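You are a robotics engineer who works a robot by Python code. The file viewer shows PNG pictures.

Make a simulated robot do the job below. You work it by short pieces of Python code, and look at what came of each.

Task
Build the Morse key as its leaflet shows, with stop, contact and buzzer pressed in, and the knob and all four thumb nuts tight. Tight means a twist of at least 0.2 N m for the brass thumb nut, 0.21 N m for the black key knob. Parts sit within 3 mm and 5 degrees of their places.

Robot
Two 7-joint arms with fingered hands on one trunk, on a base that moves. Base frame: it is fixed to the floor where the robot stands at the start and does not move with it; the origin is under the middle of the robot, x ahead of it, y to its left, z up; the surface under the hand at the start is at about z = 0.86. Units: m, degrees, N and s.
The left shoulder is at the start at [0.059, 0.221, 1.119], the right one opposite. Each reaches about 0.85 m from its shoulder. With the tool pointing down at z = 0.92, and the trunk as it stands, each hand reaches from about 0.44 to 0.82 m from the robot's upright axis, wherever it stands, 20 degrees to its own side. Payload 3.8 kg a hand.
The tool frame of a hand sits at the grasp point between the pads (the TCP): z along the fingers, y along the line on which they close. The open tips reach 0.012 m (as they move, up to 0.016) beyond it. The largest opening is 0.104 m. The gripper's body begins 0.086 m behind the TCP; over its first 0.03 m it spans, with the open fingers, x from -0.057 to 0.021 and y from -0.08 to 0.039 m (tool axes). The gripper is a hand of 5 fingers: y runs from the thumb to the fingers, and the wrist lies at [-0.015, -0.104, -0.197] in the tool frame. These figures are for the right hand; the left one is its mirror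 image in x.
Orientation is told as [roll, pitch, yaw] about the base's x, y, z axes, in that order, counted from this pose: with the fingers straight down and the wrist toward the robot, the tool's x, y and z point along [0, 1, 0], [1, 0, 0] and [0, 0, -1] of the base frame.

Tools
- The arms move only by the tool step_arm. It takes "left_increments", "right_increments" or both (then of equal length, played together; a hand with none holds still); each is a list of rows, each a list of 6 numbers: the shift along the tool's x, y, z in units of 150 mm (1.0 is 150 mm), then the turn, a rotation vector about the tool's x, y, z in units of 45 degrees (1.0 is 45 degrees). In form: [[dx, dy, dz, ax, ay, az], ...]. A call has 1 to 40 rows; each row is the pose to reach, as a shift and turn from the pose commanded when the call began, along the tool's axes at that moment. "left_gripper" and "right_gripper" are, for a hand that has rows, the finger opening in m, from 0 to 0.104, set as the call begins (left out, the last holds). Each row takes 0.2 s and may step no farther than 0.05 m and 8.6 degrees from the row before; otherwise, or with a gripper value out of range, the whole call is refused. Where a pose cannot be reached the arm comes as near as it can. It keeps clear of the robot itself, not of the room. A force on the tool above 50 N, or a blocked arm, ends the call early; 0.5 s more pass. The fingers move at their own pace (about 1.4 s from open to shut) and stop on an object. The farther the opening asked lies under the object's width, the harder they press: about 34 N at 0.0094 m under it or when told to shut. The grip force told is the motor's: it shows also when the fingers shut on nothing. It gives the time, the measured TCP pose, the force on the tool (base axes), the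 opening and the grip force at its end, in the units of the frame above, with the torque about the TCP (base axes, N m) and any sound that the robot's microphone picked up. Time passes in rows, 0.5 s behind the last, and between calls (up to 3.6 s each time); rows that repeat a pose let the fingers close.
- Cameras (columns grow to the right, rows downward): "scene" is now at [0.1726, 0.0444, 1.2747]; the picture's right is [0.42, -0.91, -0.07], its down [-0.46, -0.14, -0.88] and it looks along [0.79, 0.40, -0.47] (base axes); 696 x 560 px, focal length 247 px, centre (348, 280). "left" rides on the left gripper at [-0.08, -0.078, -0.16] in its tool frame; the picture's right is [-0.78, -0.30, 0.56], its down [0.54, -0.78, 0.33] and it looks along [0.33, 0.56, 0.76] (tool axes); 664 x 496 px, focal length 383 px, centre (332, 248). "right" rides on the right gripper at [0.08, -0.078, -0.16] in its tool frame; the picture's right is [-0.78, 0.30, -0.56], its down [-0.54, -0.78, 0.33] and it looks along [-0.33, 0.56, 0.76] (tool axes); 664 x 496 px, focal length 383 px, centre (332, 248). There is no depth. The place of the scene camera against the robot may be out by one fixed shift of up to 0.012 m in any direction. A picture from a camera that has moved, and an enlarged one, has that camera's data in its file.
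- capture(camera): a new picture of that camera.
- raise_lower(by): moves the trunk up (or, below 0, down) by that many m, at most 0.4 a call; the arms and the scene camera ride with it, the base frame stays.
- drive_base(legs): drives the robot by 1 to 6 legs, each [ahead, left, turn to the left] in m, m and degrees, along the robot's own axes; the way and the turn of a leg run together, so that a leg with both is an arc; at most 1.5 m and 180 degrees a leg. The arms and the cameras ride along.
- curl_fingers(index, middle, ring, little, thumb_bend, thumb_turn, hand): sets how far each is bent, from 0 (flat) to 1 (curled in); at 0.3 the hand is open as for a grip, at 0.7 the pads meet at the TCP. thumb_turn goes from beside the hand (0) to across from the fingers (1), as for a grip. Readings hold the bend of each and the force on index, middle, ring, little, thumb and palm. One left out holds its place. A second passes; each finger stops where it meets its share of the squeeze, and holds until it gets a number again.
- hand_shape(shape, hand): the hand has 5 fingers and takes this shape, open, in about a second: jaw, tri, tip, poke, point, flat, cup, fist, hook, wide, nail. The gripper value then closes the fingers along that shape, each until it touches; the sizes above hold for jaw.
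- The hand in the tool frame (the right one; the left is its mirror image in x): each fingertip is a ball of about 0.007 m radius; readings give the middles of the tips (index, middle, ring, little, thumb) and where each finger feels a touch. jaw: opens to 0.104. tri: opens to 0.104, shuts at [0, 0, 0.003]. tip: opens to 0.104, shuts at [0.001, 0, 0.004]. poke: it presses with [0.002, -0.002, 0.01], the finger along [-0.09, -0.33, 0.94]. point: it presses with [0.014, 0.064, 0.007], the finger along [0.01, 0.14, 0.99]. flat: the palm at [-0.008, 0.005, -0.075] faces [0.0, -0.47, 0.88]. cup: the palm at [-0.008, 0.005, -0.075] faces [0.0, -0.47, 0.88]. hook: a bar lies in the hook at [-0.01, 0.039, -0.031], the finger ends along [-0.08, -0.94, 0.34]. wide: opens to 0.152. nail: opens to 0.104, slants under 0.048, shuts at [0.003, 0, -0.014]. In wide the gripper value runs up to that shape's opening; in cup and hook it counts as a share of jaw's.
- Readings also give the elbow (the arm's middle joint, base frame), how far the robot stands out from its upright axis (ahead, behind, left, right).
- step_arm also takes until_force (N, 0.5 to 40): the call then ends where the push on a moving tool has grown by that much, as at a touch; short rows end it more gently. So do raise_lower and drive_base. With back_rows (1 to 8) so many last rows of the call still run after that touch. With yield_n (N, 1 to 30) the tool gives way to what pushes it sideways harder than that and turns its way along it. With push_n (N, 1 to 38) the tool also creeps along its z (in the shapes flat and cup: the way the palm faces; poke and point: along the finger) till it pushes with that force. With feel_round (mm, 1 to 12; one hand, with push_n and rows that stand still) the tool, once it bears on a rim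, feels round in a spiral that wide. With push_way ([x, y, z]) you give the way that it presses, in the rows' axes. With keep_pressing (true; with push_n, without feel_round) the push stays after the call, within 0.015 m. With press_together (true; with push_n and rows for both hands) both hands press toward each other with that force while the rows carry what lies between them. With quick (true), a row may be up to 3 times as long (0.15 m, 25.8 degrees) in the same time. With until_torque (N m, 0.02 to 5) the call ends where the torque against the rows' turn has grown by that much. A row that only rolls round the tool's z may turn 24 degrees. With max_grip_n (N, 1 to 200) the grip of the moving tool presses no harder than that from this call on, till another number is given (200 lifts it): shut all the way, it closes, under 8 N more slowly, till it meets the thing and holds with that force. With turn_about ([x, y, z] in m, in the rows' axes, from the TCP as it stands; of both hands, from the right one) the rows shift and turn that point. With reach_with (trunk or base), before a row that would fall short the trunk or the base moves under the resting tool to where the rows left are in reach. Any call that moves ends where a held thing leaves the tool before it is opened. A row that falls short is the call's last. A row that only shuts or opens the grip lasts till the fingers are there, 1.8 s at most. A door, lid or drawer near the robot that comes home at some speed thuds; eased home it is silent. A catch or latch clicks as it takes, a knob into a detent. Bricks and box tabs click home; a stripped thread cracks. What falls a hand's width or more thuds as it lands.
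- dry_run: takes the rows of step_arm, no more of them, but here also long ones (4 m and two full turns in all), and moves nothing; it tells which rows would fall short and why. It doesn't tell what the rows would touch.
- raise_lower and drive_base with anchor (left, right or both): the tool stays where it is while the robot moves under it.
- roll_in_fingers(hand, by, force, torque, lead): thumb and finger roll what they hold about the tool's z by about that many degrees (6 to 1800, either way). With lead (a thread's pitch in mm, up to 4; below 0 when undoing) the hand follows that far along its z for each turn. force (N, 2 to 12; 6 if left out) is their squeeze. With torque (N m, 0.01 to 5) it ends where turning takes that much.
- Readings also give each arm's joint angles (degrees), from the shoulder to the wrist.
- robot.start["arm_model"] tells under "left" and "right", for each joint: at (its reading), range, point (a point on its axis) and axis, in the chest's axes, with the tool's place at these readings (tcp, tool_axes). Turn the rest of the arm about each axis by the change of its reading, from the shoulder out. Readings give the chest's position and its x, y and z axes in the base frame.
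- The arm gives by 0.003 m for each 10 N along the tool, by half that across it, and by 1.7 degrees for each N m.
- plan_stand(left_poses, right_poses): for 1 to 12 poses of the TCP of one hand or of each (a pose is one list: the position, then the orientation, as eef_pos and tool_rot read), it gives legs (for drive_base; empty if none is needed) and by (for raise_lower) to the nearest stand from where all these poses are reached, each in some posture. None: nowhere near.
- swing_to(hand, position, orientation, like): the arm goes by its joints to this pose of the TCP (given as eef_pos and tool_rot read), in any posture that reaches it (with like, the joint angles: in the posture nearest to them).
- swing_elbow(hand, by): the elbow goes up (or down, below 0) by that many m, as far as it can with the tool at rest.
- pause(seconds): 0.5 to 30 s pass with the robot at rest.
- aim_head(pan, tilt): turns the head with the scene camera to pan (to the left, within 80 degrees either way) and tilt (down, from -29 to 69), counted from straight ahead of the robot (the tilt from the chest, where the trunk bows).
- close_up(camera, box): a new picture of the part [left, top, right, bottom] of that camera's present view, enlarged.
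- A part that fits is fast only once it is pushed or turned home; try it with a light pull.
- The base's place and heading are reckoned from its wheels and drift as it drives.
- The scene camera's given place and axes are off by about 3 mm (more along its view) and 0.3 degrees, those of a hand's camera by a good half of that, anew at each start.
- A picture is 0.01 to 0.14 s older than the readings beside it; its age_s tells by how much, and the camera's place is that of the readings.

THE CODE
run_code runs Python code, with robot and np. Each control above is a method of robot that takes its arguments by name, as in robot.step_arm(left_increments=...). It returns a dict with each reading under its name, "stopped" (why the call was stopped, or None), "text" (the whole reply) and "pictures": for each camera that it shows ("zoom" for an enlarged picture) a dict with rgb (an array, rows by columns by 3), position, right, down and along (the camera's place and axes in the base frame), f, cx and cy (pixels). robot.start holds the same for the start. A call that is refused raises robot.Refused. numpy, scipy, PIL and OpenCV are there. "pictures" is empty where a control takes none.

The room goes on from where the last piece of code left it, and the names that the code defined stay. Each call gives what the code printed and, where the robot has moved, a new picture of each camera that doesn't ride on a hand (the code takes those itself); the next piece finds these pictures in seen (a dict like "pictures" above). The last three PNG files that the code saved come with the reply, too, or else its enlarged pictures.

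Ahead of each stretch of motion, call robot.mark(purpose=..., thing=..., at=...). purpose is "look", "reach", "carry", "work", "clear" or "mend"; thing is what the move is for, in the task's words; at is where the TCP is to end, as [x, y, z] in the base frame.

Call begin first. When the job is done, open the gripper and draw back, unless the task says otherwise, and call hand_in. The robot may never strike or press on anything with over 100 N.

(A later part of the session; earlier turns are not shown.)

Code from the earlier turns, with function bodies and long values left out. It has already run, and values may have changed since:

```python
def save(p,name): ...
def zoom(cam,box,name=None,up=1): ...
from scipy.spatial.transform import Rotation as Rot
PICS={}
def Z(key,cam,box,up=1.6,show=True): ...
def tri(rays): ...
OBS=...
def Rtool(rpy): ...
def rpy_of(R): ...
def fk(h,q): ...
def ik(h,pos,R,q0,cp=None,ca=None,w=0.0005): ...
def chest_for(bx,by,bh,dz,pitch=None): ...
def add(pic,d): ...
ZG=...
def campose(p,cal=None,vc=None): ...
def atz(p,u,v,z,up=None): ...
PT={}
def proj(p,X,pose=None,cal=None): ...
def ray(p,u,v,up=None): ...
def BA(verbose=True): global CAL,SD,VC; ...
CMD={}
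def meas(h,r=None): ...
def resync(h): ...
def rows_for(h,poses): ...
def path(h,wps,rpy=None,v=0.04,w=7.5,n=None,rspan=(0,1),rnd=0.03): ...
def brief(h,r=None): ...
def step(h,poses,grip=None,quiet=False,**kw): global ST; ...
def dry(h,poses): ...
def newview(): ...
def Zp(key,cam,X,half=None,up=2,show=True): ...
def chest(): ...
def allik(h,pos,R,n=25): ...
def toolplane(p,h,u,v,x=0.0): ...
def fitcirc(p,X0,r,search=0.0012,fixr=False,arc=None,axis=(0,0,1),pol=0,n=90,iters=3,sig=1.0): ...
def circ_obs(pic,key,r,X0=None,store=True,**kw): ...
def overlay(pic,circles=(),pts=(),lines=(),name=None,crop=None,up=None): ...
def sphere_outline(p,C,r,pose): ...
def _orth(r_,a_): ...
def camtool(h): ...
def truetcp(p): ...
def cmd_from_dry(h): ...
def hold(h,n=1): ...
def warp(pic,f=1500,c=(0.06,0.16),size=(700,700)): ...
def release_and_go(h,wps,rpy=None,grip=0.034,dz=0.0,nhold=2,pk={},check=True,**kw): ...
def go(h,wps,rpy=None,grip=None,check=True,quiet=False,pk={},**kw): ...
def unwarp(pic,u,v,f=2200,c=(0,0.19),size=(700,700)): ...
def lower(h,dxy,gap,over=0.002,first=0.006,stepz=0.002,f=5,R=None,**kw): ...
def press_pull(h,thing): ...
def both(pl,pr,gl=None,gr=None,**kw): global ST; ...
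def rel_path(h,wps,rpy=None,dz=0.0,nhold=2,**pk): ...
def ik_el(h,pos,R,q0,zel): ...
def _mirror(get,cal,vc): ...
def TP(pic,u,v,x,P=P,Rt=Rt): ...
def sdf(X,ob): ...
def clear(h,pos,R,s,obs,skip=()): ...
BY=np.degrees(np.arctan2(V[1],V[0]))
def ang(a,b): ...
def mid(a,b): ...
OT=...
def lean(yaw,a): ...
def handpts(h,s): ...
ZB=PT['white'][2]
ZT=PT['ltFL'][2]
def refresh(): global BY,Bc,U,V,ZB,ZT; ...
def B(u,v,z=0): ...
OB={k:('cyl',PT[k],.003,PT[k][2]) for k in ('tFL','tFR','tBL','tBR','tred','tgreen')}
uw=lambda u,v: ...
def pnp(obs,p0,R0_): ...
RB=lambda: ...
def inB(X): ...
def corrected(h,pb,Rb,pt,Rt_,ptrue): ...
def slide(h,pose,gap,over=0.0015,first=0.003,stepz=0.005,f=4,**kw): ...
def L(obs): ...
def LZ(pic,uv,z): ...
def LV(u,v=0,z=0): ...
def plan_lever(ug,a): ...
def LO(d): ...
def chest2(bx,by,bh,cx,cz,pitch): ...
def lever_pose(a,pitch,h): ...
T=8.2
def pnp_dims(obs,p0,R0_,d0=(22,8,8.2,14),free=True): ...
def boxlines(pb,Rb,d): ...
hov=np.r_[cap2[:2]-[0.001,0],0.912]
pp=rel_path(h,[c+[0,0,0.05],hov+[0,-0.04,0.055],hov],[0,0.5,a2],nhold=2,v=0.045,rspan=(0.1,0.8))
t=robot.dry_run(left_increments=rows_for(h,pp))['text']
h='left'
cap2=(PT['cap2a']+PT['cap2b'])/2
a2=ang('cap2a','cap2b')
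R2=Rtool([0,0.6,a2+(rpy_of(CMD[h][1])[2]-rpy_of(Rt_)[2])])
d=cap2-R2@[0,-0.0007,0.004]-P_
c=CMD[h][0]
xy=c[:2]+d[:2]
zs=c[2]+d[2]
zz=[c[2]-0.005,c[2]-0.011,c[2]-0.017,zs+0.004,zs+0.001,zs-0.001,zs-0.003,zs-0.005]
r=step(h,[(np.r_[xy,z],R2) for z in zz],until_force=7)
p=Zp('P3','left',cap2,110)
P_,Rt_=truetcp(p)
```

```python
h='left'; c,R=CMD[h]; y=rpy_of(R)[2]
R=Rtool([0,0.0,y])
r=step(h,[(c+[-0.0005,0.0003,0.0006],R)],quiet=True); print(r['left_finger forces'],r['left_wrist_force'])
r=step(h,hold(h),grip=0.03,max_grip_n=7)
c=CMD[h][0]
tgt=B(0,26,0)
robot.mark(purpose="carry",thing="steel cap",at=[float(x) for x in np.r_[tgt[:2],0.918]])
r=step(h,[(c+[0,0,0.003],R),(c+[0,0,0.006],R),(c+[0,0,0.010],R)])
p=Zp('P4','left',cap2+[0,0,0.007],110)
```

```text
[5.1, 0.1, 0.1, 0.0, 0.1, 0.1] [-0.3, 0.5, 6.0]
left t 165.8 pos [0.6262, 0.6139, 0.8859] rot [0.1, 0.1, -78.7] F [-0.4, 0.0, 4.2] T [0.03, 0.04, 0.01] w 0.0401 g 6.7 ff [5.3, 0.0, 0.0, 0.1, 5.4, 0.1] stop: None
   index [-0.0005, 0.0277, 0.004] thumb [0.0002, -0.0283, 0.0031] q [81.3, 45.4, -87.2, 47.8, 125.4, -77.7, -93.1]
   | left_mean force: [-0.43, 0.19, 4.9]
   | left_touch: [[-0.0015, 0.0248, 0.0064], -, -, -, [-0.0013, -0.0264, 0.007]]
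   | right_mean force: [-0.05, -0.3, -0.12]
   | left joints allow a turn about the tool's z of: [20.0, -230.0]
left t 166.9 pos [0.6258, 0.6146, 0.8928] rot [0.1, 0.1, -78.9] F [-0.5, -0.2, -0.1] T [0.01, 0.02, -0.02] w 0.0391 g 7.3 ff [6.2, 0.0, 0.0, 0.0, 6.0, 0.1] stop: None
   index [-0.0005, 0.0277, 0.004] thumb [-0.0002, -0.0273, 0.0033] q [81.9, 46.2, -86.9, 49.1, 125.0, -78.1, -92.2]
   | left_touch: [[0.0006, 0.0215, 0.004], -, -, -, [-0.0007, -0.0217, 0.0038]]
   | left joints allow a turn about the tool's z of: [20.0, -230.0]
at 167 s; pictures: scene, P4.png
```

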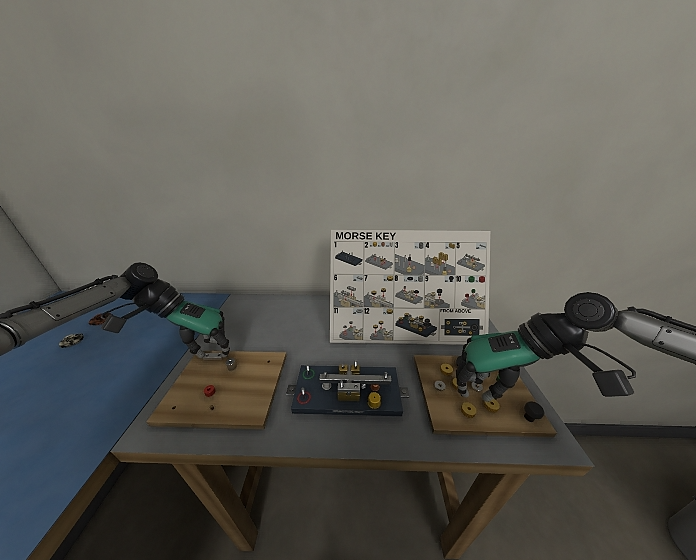

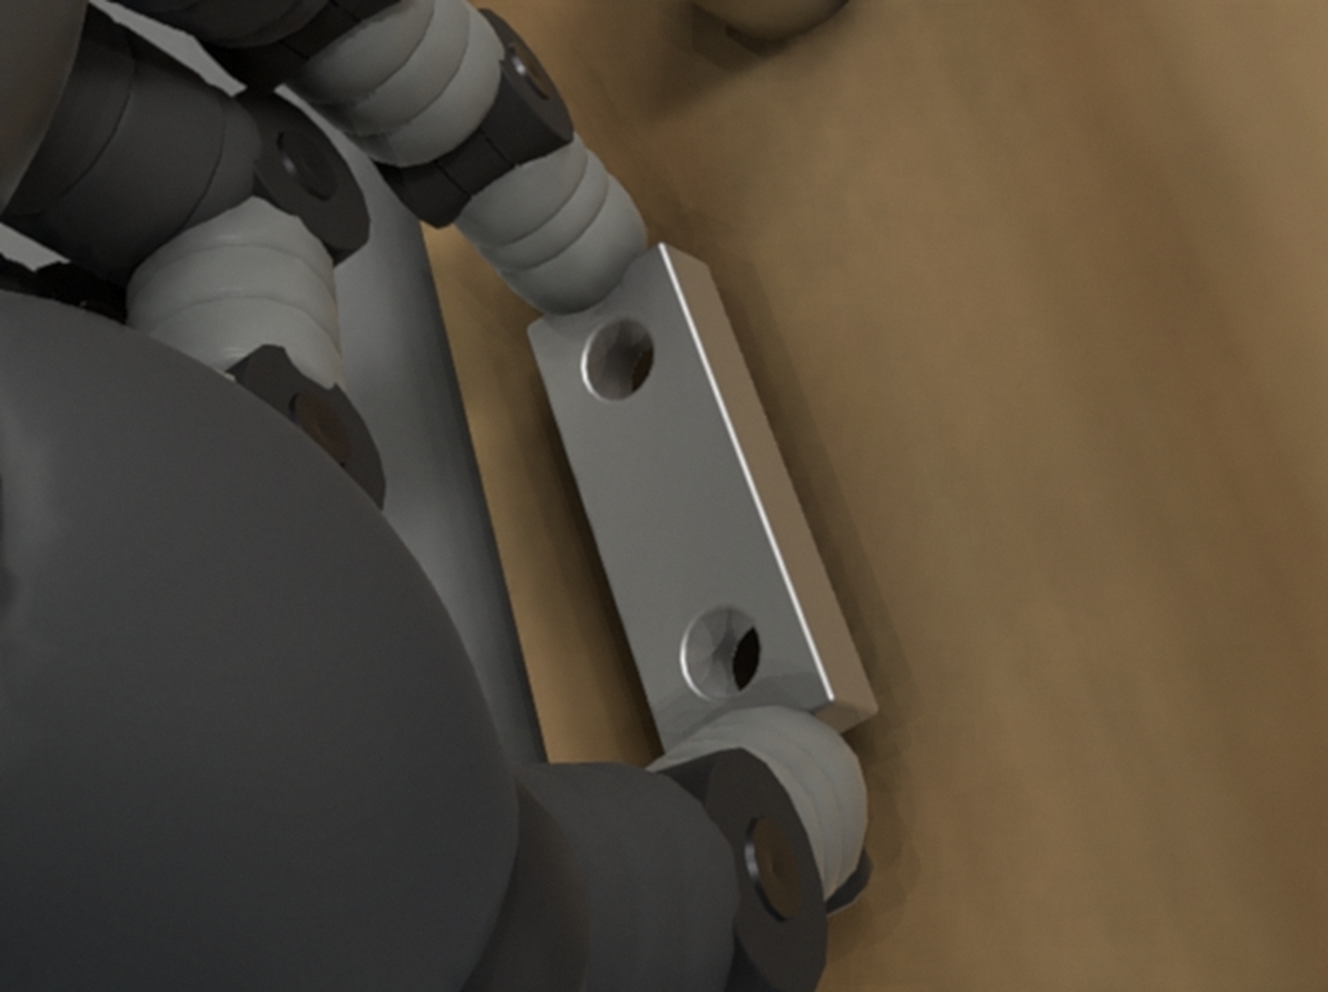

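```python
h='left'; c,R=CMD[h]
hov=np.r_[B(0,26,0)[:2]+[-0.0005,0.0008],0.948]
r=go(h,[c+[0,0,0.06],hov+[0,0.03,0.012],hov],[0,0,BY-90],pk=dict(v=0.032))
X=B(0,26,48)
p=Zp('P5','left',X,130); p=Zp('P6','scene',X,None); p=Zp('P7','right',X,None)
```

```text
left t 170.8 pos [0.6198, 0.2837, 0.9472] rot [-0.2, 0.0, -82.6] F [-0.2, 0.3, 0.7] T [-0.04, -0.03, 0.03] w 0.039 g 7.0 ff [6.1, 0.1, 0.0, 0.0, 5.9, 0.1] stop: None
   index [-0.0005, 0.0277, 0.004] thumb [-0.0002, -0.0273, 0.0033] q [91.5, 28.7, -93.9, 80.2, 115.2, -57.1, -49.1]
   | left_touch: [[0.0003, 0.0224, 0.005], -, -, -, [0.0004, -0.0217, 0.0055]]
   | left joints allow a turn about the tool's z of: [70.0, -220.0]
at 171 s; pictures: scene, P5.png, P6.png, P7.png
```

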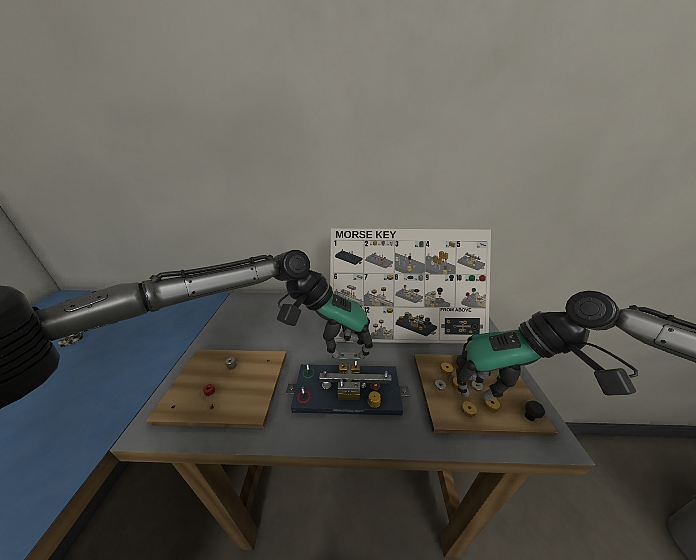

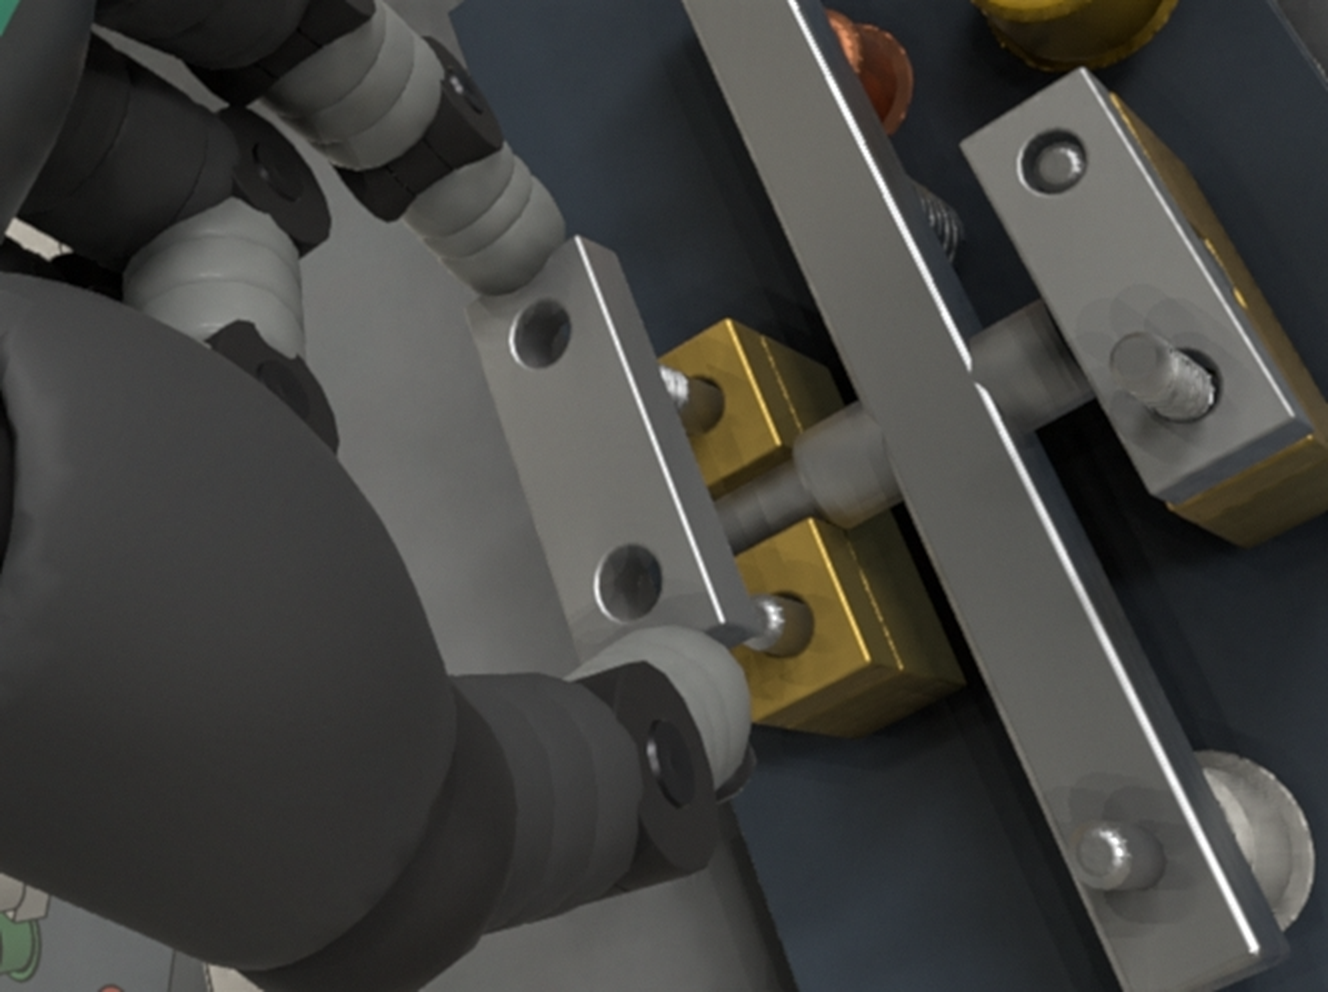

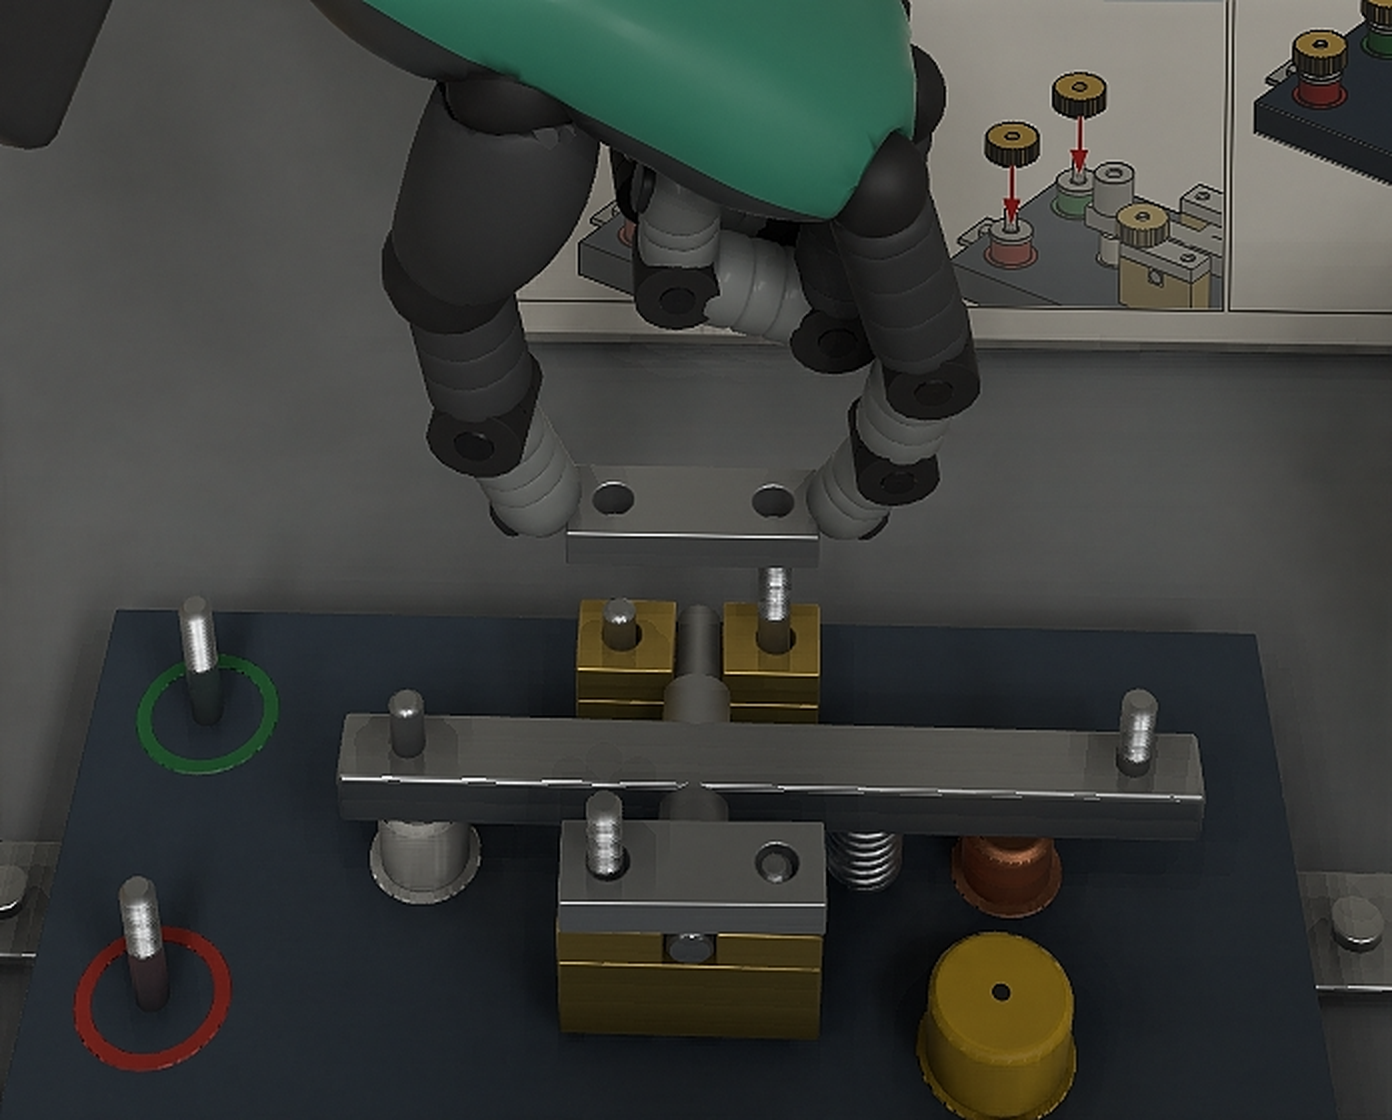

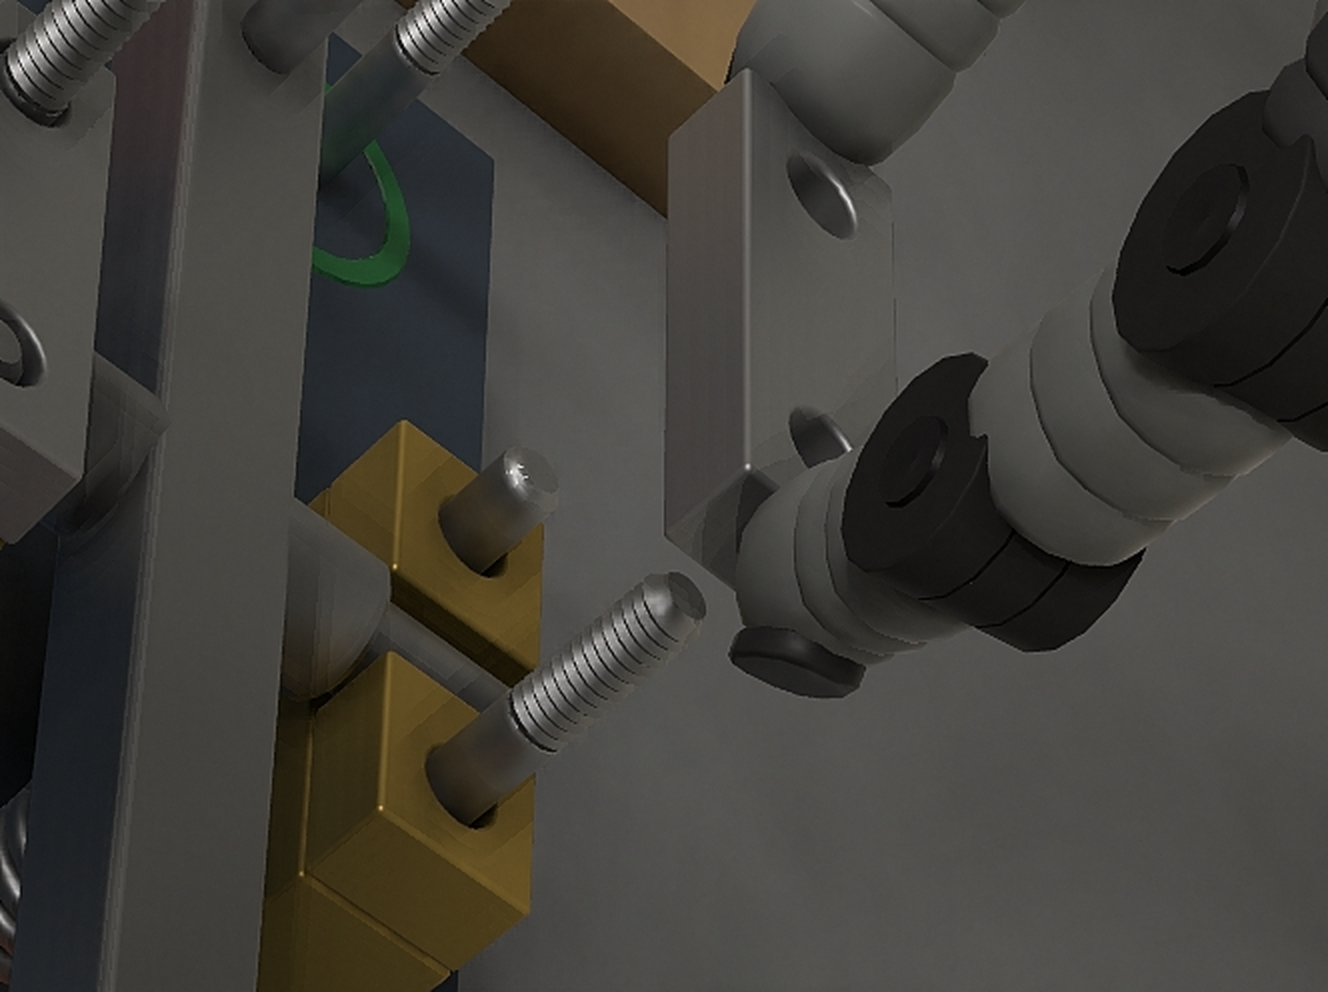

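```python
add('P5',dict(tFL=(1138,359),tFR=(1056,162)))
add('P6',dict(tFL=(604,802),tFR=(775,866),tBL=(620,610),tred=(138,888),tgreen=(195,608),buzz2=(1001,992),red=(153,998),green=(208,714)))
add('P7',dict(tBL=(532,478),tBR=(685,596)))
BA(False); refresh()
obs={'P5':[((22,-8,0),(579,238)),((-22,-8,0),(724,625)),((22,-8,-T),(612,254)),((-22,-8,-T),(763,632)),((-14,0,0),(628,581)),((14,0,0),(540,333))],
     'P6':[((-22,-8,0),(568,532)),((22,-8,0),(817,536)),((-22,-8,-T),(567,561)),((22,-8,-T),(816,565)),((-14,0,0),(613,498)),((14,0,0),(772,501))],
     'P7':[((-22,-8,0),(747,70)),((22,-8,0),(748,467)),((-22,-8,-T),(669,138)),((22,-8,-T),(666,535)),((-14,0,0),(823,195)),((-22,8,0),(890,187))]}
pb,Rb,dims=pnp_dims(obs,B(0,26,64),RB())
print('cap',inB(pb),'rot in board',np.degrees(Rot.from_matrix(RB().T@Rb).as_rotvec()))
P_,Rt_=truetcp(PICS['P5']); print('tcp',inB(P_),'off',P_-CMD['left'][0],'cap in tool',Rt_.T@(pb-P_))
for s in (-1,1): print('hole bottom',inB(pb+Rb@[s*0.014,0,-0.008]))
print({k:inB(PT[k]) for k in ('tFL','tFR','tBL','tBR')})
```

```text
res mm [0.58 0.32 0.2  0.52 0.23 0.25 0.29 0.27 0.31 0.38 0.25 0.21 0.19 0.1  0.13 0.08 0.16 0.07] dims [21.6298  7.6619  7.4519 13.9132]
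cap [-0.75 24.46 65.1 ] rot in board [ 0.1322 -0.1789  0.0041]
tcp [ 0.61 25.79 69.07] off [ 0.0003 -0.0015 -0.0008] cap in tool [-0.0013 -0.0014  0.004 ]
hole bottom [-14.73  24.48  57.05]
hole bottom [13.27 24.48 57.14]
{'tFL': array([-14.05, -25.97,  50.51]), 'tFR': array([ 13.93, -25.89,  34.96]), 'tBL': array([-13.88,  25.95,  34.98]), 'tBR': array([14.  , 25.91, 50.59])}
at 171 s; pictures: none, as the robot has not moved
```

```python
h='left'
pose=corrected(h,pb,Rb,B(0.06,25.93,inB(pb)[2]),RB(),P_); print(pose[0]-CMD[h][0],rpy_of(pose[1]))
r=slide(h,pose,0.0290,over=0.001,first=0.004,stepz=0.004,f=2.5)
X=B(0,26,36)
p=Zp('P8','scene',X,None); p=Zp('P9','right',X,None)
p=Zp('Q1','right',PT['nutC'],120)
```

```text
[ 0.0016 -0.0006 -0.    ] [ -0.1322   0.1789 -82.9849]
seat cmd z 0.919
left t 173.0 pos [0.6241, 0.2842, 0.9177] rot [-0.2, 0.0, -83.2] F [-1.0, -0.1, 0.3] T [-0.02, 0.0, -0.01] w 0.0389 g 7.2 ff [6.5, 0.1, 0.1, 0.0, 6.2, 0.0] stop: None
   index [-0.0005, 0.0277, 0.004] thumb [-0.0007, -0.0265, 0.003] q [88.1, 27.6, -93.8, 77.7, 114.2, -56.0, -51.9]
   | left_touch: [[-0.0004, 0.0221, 0.0043], -, -, -, [-0.0014, -0.0213, 0.0041]]
   | left joints allow a turn about the tool's z of: [60.0, -210.0]
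at 173 s; pictures: scene, P8.png, P9.png, Q1.png
```

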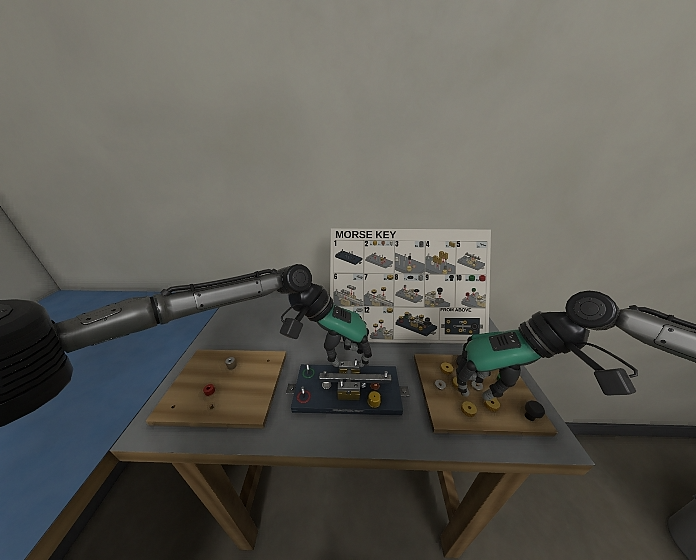

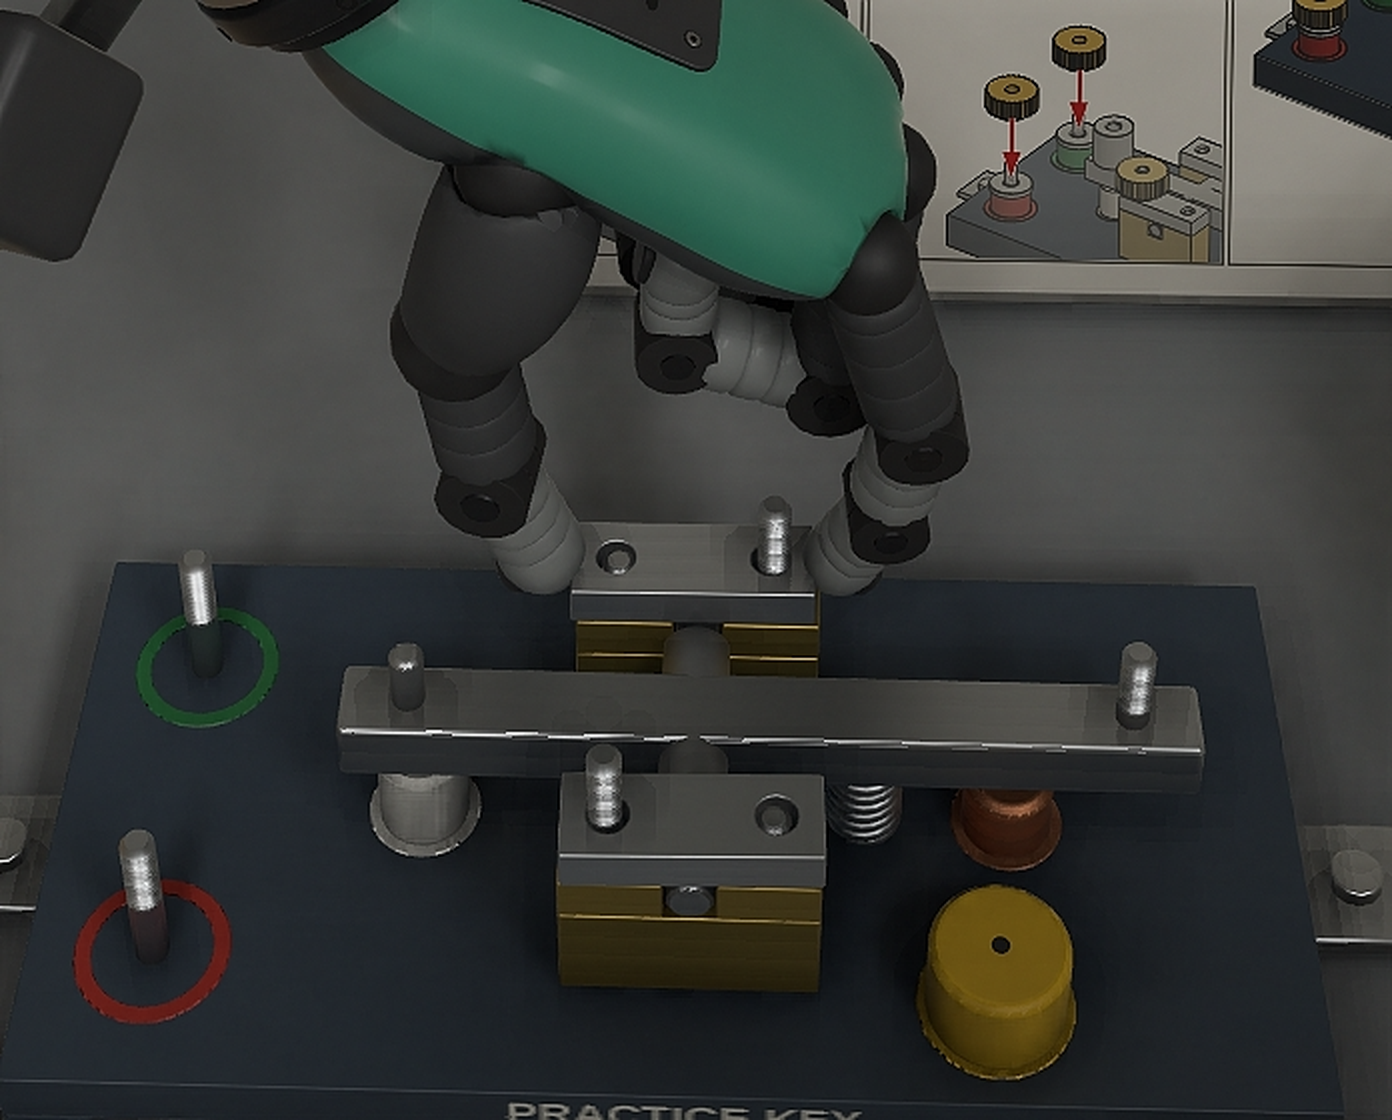

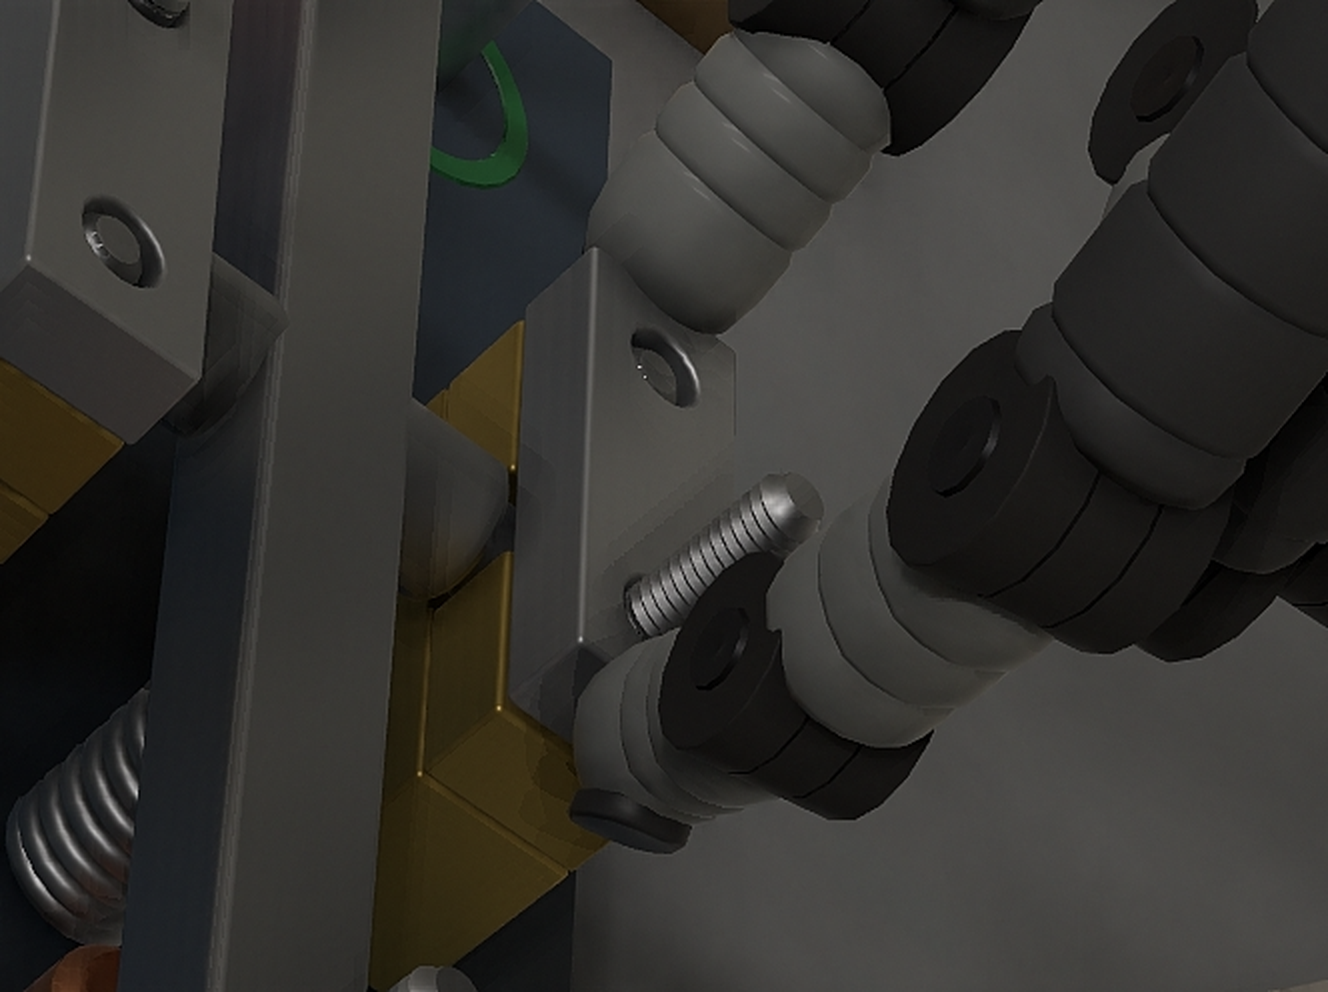

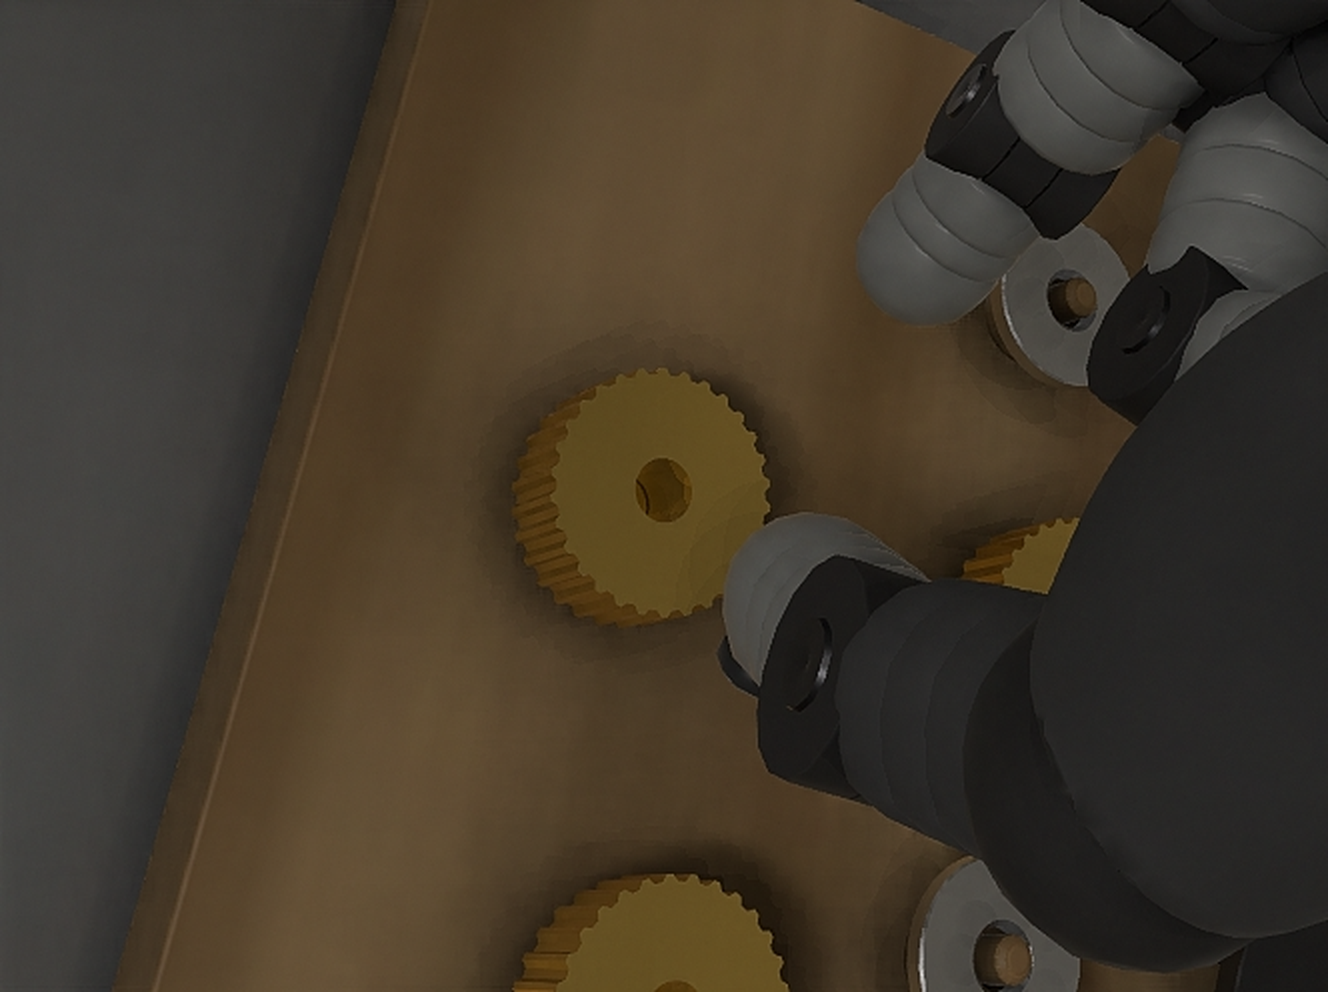

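```python
add('Q1',dict(nutC=(663,489),wash1=(1072,300),wash2=(1003,957)))
print({k:list(OBS[k].keys()) for k in ('nutA','nutB','nutC','nutD','wash1','wash2','disc','knob','gcol','weight','rcol')})
print([ (k,v) for k,v in ZG.items()])
BA(False); refresh()
for k in ('nutA','nutB','nutC','nutD','wash1','wash2','disc','knob','gcol','weight','rcol'): print(k,PT[k],round((PT[k][2]-ZT)*1000,1))
X,r_,q=fitcirc(PICS['Q1'],PT['nutC'],0.0135,search=0.002,arc=[(-60,120)],fixr=False); print(X,r_,q)
X,r_,q=fitcirc(PICS['Q1'],PT['nutC'],0.0035,search=0.001); print(X,r_,q)
overlay('Q1',circles=[(PT['nutC'],0.014),(PT['nutC'],0.0035),(np.r_[PT['nutC'][:2],ZT],0.014,(0,255,0))],crop=(450,300,900,700))
P_,Rt_=truetcp(PICS['Q1']); print('off',P_-CMD['right'][0],rpy_of(Rt_),CMD['right'][0],rpy_of(CMD['right'][1]))
```

```text
{'nutA': ['s_rt', 'r_rt', 's2_rt', 'r_tab', 'b1', 'c2'], 'nutB': ['s_rt', 'r_rt', 's2_rt', 'a1', 'b1', 'a2', 'c2'], 'nutC': ['s_rt', 'r_rt', 's2_rt', 'b1', 'Q1'], 'nutD': ['s_rt', 'r_rt', 's2_rt', 'b1', 'c2'], 'wash1': ['s_rt', 'r_rt', 's2_rt', 'b1', 'Q1'], 'wash2': ['s_rt', 'r_rt', 's2_rt', 'a1', 'b1', 'Q1'], 'disc': ['s_rt', 'r_rt', 's2_rt', 'a1', 'b1', 'a2', 'c2'], 'knob': ['s2_rt', 's_rt'], 'gcol': ['s_rt', 'r_rt', 's2_rt', 'a1', 'b1', 'a2', 'c1', 'c2', 'd1'], 'weight': ['s2_lt', 's_lt', 'l2_lt', 'h1', 'z1'], 'rcol': ['s2_lt', 's_lt', 'l2_lt', 'm1', 'm2', 'q2', 'p3', 'v3', 'z1']}
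[('board', ['white', 'copper', 'yellow', 'green', 'red', 'cFL', 'cFR', 'cBL', 'cBR']), ('tray', ['ltFR', 'ltBR', 'ltBL', 'ltFL', 'rtBR', 'rtBL', 'rtFL', 'holeS', 'holeC']), ('nut', ['nutA', 'nutB', 'nutC', 'nutD']), ('blk', ['blk1a', 'blk1b', 'blk2a', 'blk2b']), ('cap', ['cap1a', 'cap1b', 'cap2a', 'cap2b']), ('col', ['rcol', 'gcol']), ('tall', ['tFL', 'tBR']), ('short', ['tFR', 'tBL']), ('post', ['tgreen', 'tred']), ('wash', ['wash1', 'wash2']), ('table', ['cFRb', 'cFLb', 'ltFRb', 'ltBRb'])]
nutA [0.6682 0.065  0.8879] 13.7
nutB [0.6323 0.0464 0.8879] 13.7
nutC [0.5749 0.0409 0.8879] 13.7
nutD [ 0.593  -0.0072  0.8879] 13.7
wash1 [0.6227 0.0867 0.8845] 10.3
wash2 [0.6321 0.0093 0.8845] 10.3
disc [0.6889 0.0141 0.8868] 12.6
knob [ 0.5818 -0.0743  0.9078] 33.6
gcol [ 0.6609 -0.0518  0.8862] 11.9
weight [0.6084 0.5582 0.8941] 19.8
rcol [0.5403 0.5685 0.8861] 11.9
[0.5749 0.0406 0.8879] 0.012566549529593709 0.4444444444444444
[0.5749 0.0407 0.8879] 0.0033707536829791123 0.9777777777777777
off [ 0.0003 -0.0003 -0.001 ] [-0.0848  0.1285 85.2455] [0.5747 0.0415 0.935 ] [ 0.  0. 85.]
at 173 s; pictures: Q1_o.png
```

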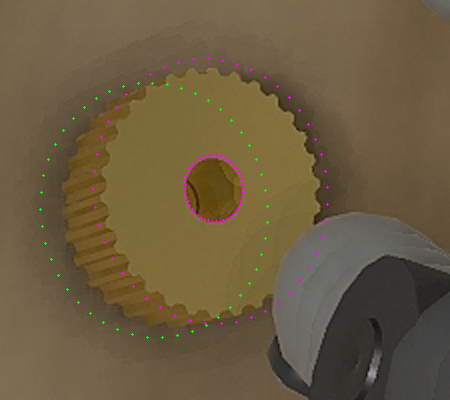

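```python
OB['capF']=('box',B(0,-26,0),BY-90,0.022,0.008,ZB+0.036); OB['capB']=('box',B(0,26,0),BY-90,0.022,0.008,ZB+0.036)
c=CMD['left'][0]; hov=np.r_[PT['weight'][:2]+[0,0.0005],0.935]
pl=rel_path('left',[c+[0,0,0.05],hov+[0,-0.04,0.035],hov],[0,0,-83],nhold=2,v=0.045)
h='right'; P_,Rt_=truetcp(PICS['Q1']); off=P_-CMD[h][0]
nut=np.array([0.5749,0.0407,0.8879]); g=np.r_[nut[:2]-(Rt_@[0,-0.0005,0])[:2],0.8882]-off
OR={k:('cyl',PT[k],r,PT[k][2]) for k,r in dict(nutA=.013,nutB=.013,nutC=.013,nutD=.013,wash1=.011,wash2=.011,disc=.026,knob=.017,gcol=.01).items()}
print(g,clear(h,g+off,CMD[h][1],0.024,OR,skip=('nutC',)))
pr=hold(h,4)+path(h,[g],None,n=len(pl)-4)
robot.mark(purpose="reach",thing="brass thumb nut",at=[float(x) for x in g])
r=both(pl,pr,gl=0.05,gr=0.034)
brief('right')
p=Zp('Q2','right',nut,110)
```

```text
[0.5747 0.0414 0.8892] (np.float64(8.3), 'nutD')
left t 176.9 pos [0.6068, 0.5593, 0.9348] rot [-0.2, -0.1, -83.1] F [0.1, 0.2, 0.0] T [-0.02, -0.01, 0.03] w 0.05 g 0.1 ff [0.1, 0.0, 0.0, 0.0, 0.1, 0.0] stop: None
   index [-0.0004, 0.0317, 0.0043] thumb [0.0002, -0.0333, 0.0042] q [87.7, 51.6, -89.9, 67.1, 125.0, -76.2, -82.9]
   | left joints allow a turn about the tool's z of: [90.0, -240.0]
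   | right joints allow a turn about the tool's z of: [190.0, -140.0]
right [0.5738, 0.0411, 0.8895] [0.0, 0.0, 85.2] [0.5, 0.6, -0.8] [68.8, 73.9, -78.5, 106.5, 109.7, -54.4, -56.4]
right t 176.9 pos [0.5738, 0.0411, 0.8895] rot [0.0, 0.0, 85.2] F [0.5, 0.6, -0.8] T [-0.02, -0.06, -0.02] w 0.0317 g 0.1 ff [0.0, 0.0, 0.0, 0.1, 0.0, 0.0] stop: None
   index [0.0, 0.0241, 0.0046] thumb [0.0008, -0.0252, 0.0032] q [68.8, 73.9, -78.5, 106.5, 109.7, -54.4, -56.4]
   | left joints allow a turn about the tool's z of: [90.0, -240.0]
   | right joints allow a turn about the tool's z of: [190.0, -140.0]
at 177 s; pictures: scene, Q2.png
```

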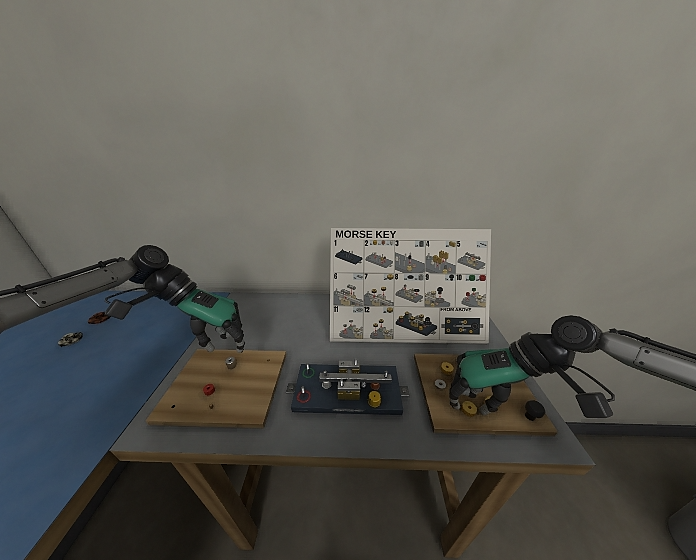

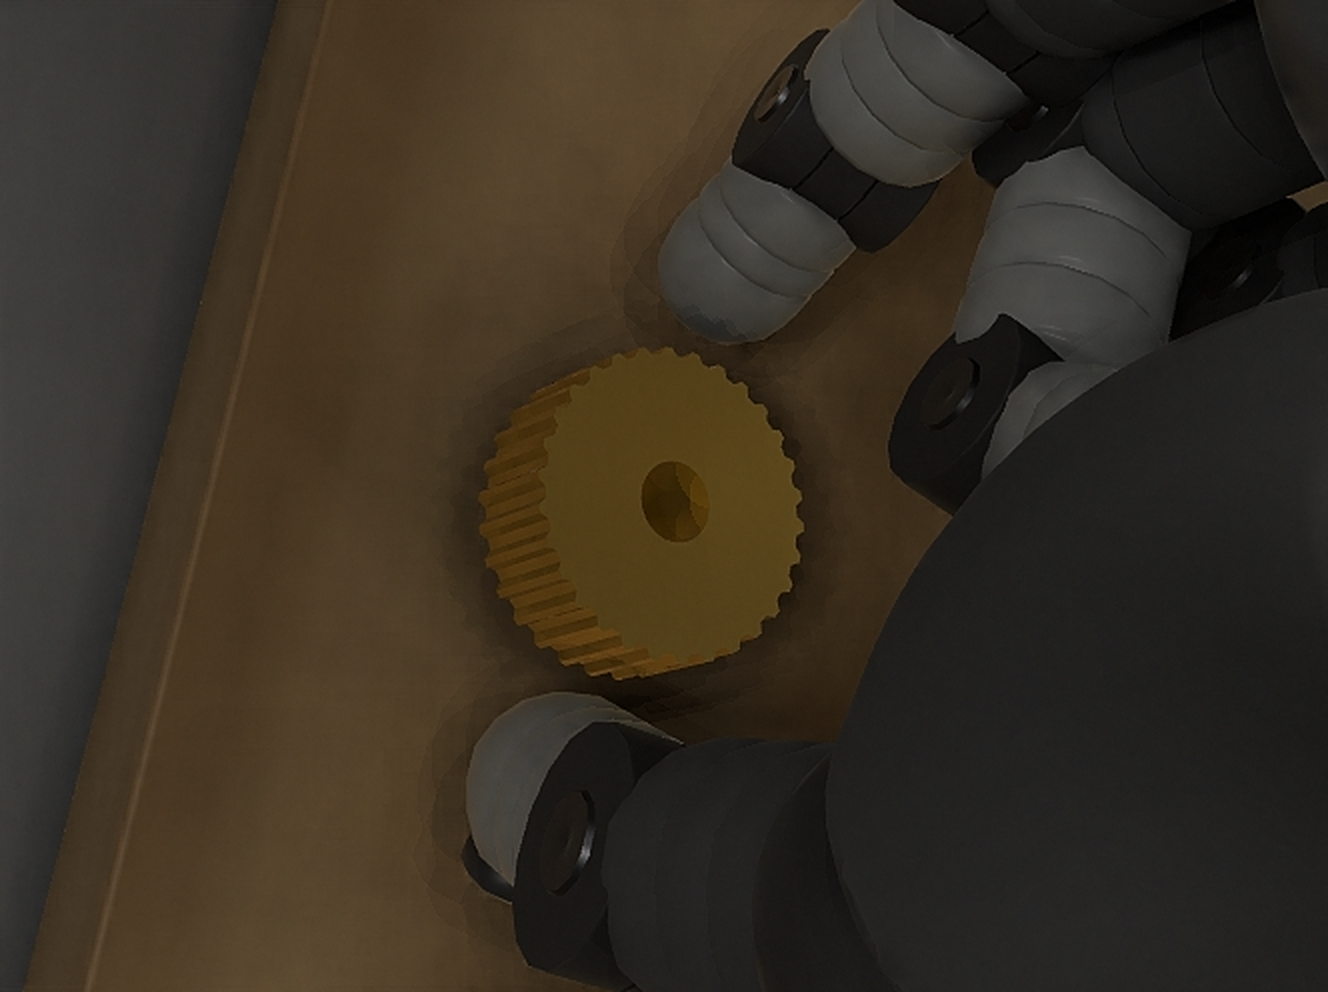

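```python
add('Q2',dict(nutC=(675,501)))
BA(False); refresh(); P_,Rt_=truetcp(PICS['Q2']); print('nut in tool',Rt_.T@(PT['nutC']-P_),'off',P_-CMD['right'][0],PT['nutC'])
Z('Q3','scene',[332,270,424,344],2,True); Z('Q4','scene',[392,268,492,348],2,True); p=Zp('Q5','left',B(0,0,30),None)
```

```text
nut in tool [ 0.0002 -0.001   0.0012] off [ 0.0006  0.0004 -0.0001] [0.575  0.0409 0.8879]
at 177 s; pictures: Q3.png, Q4.png, Q5.png
```

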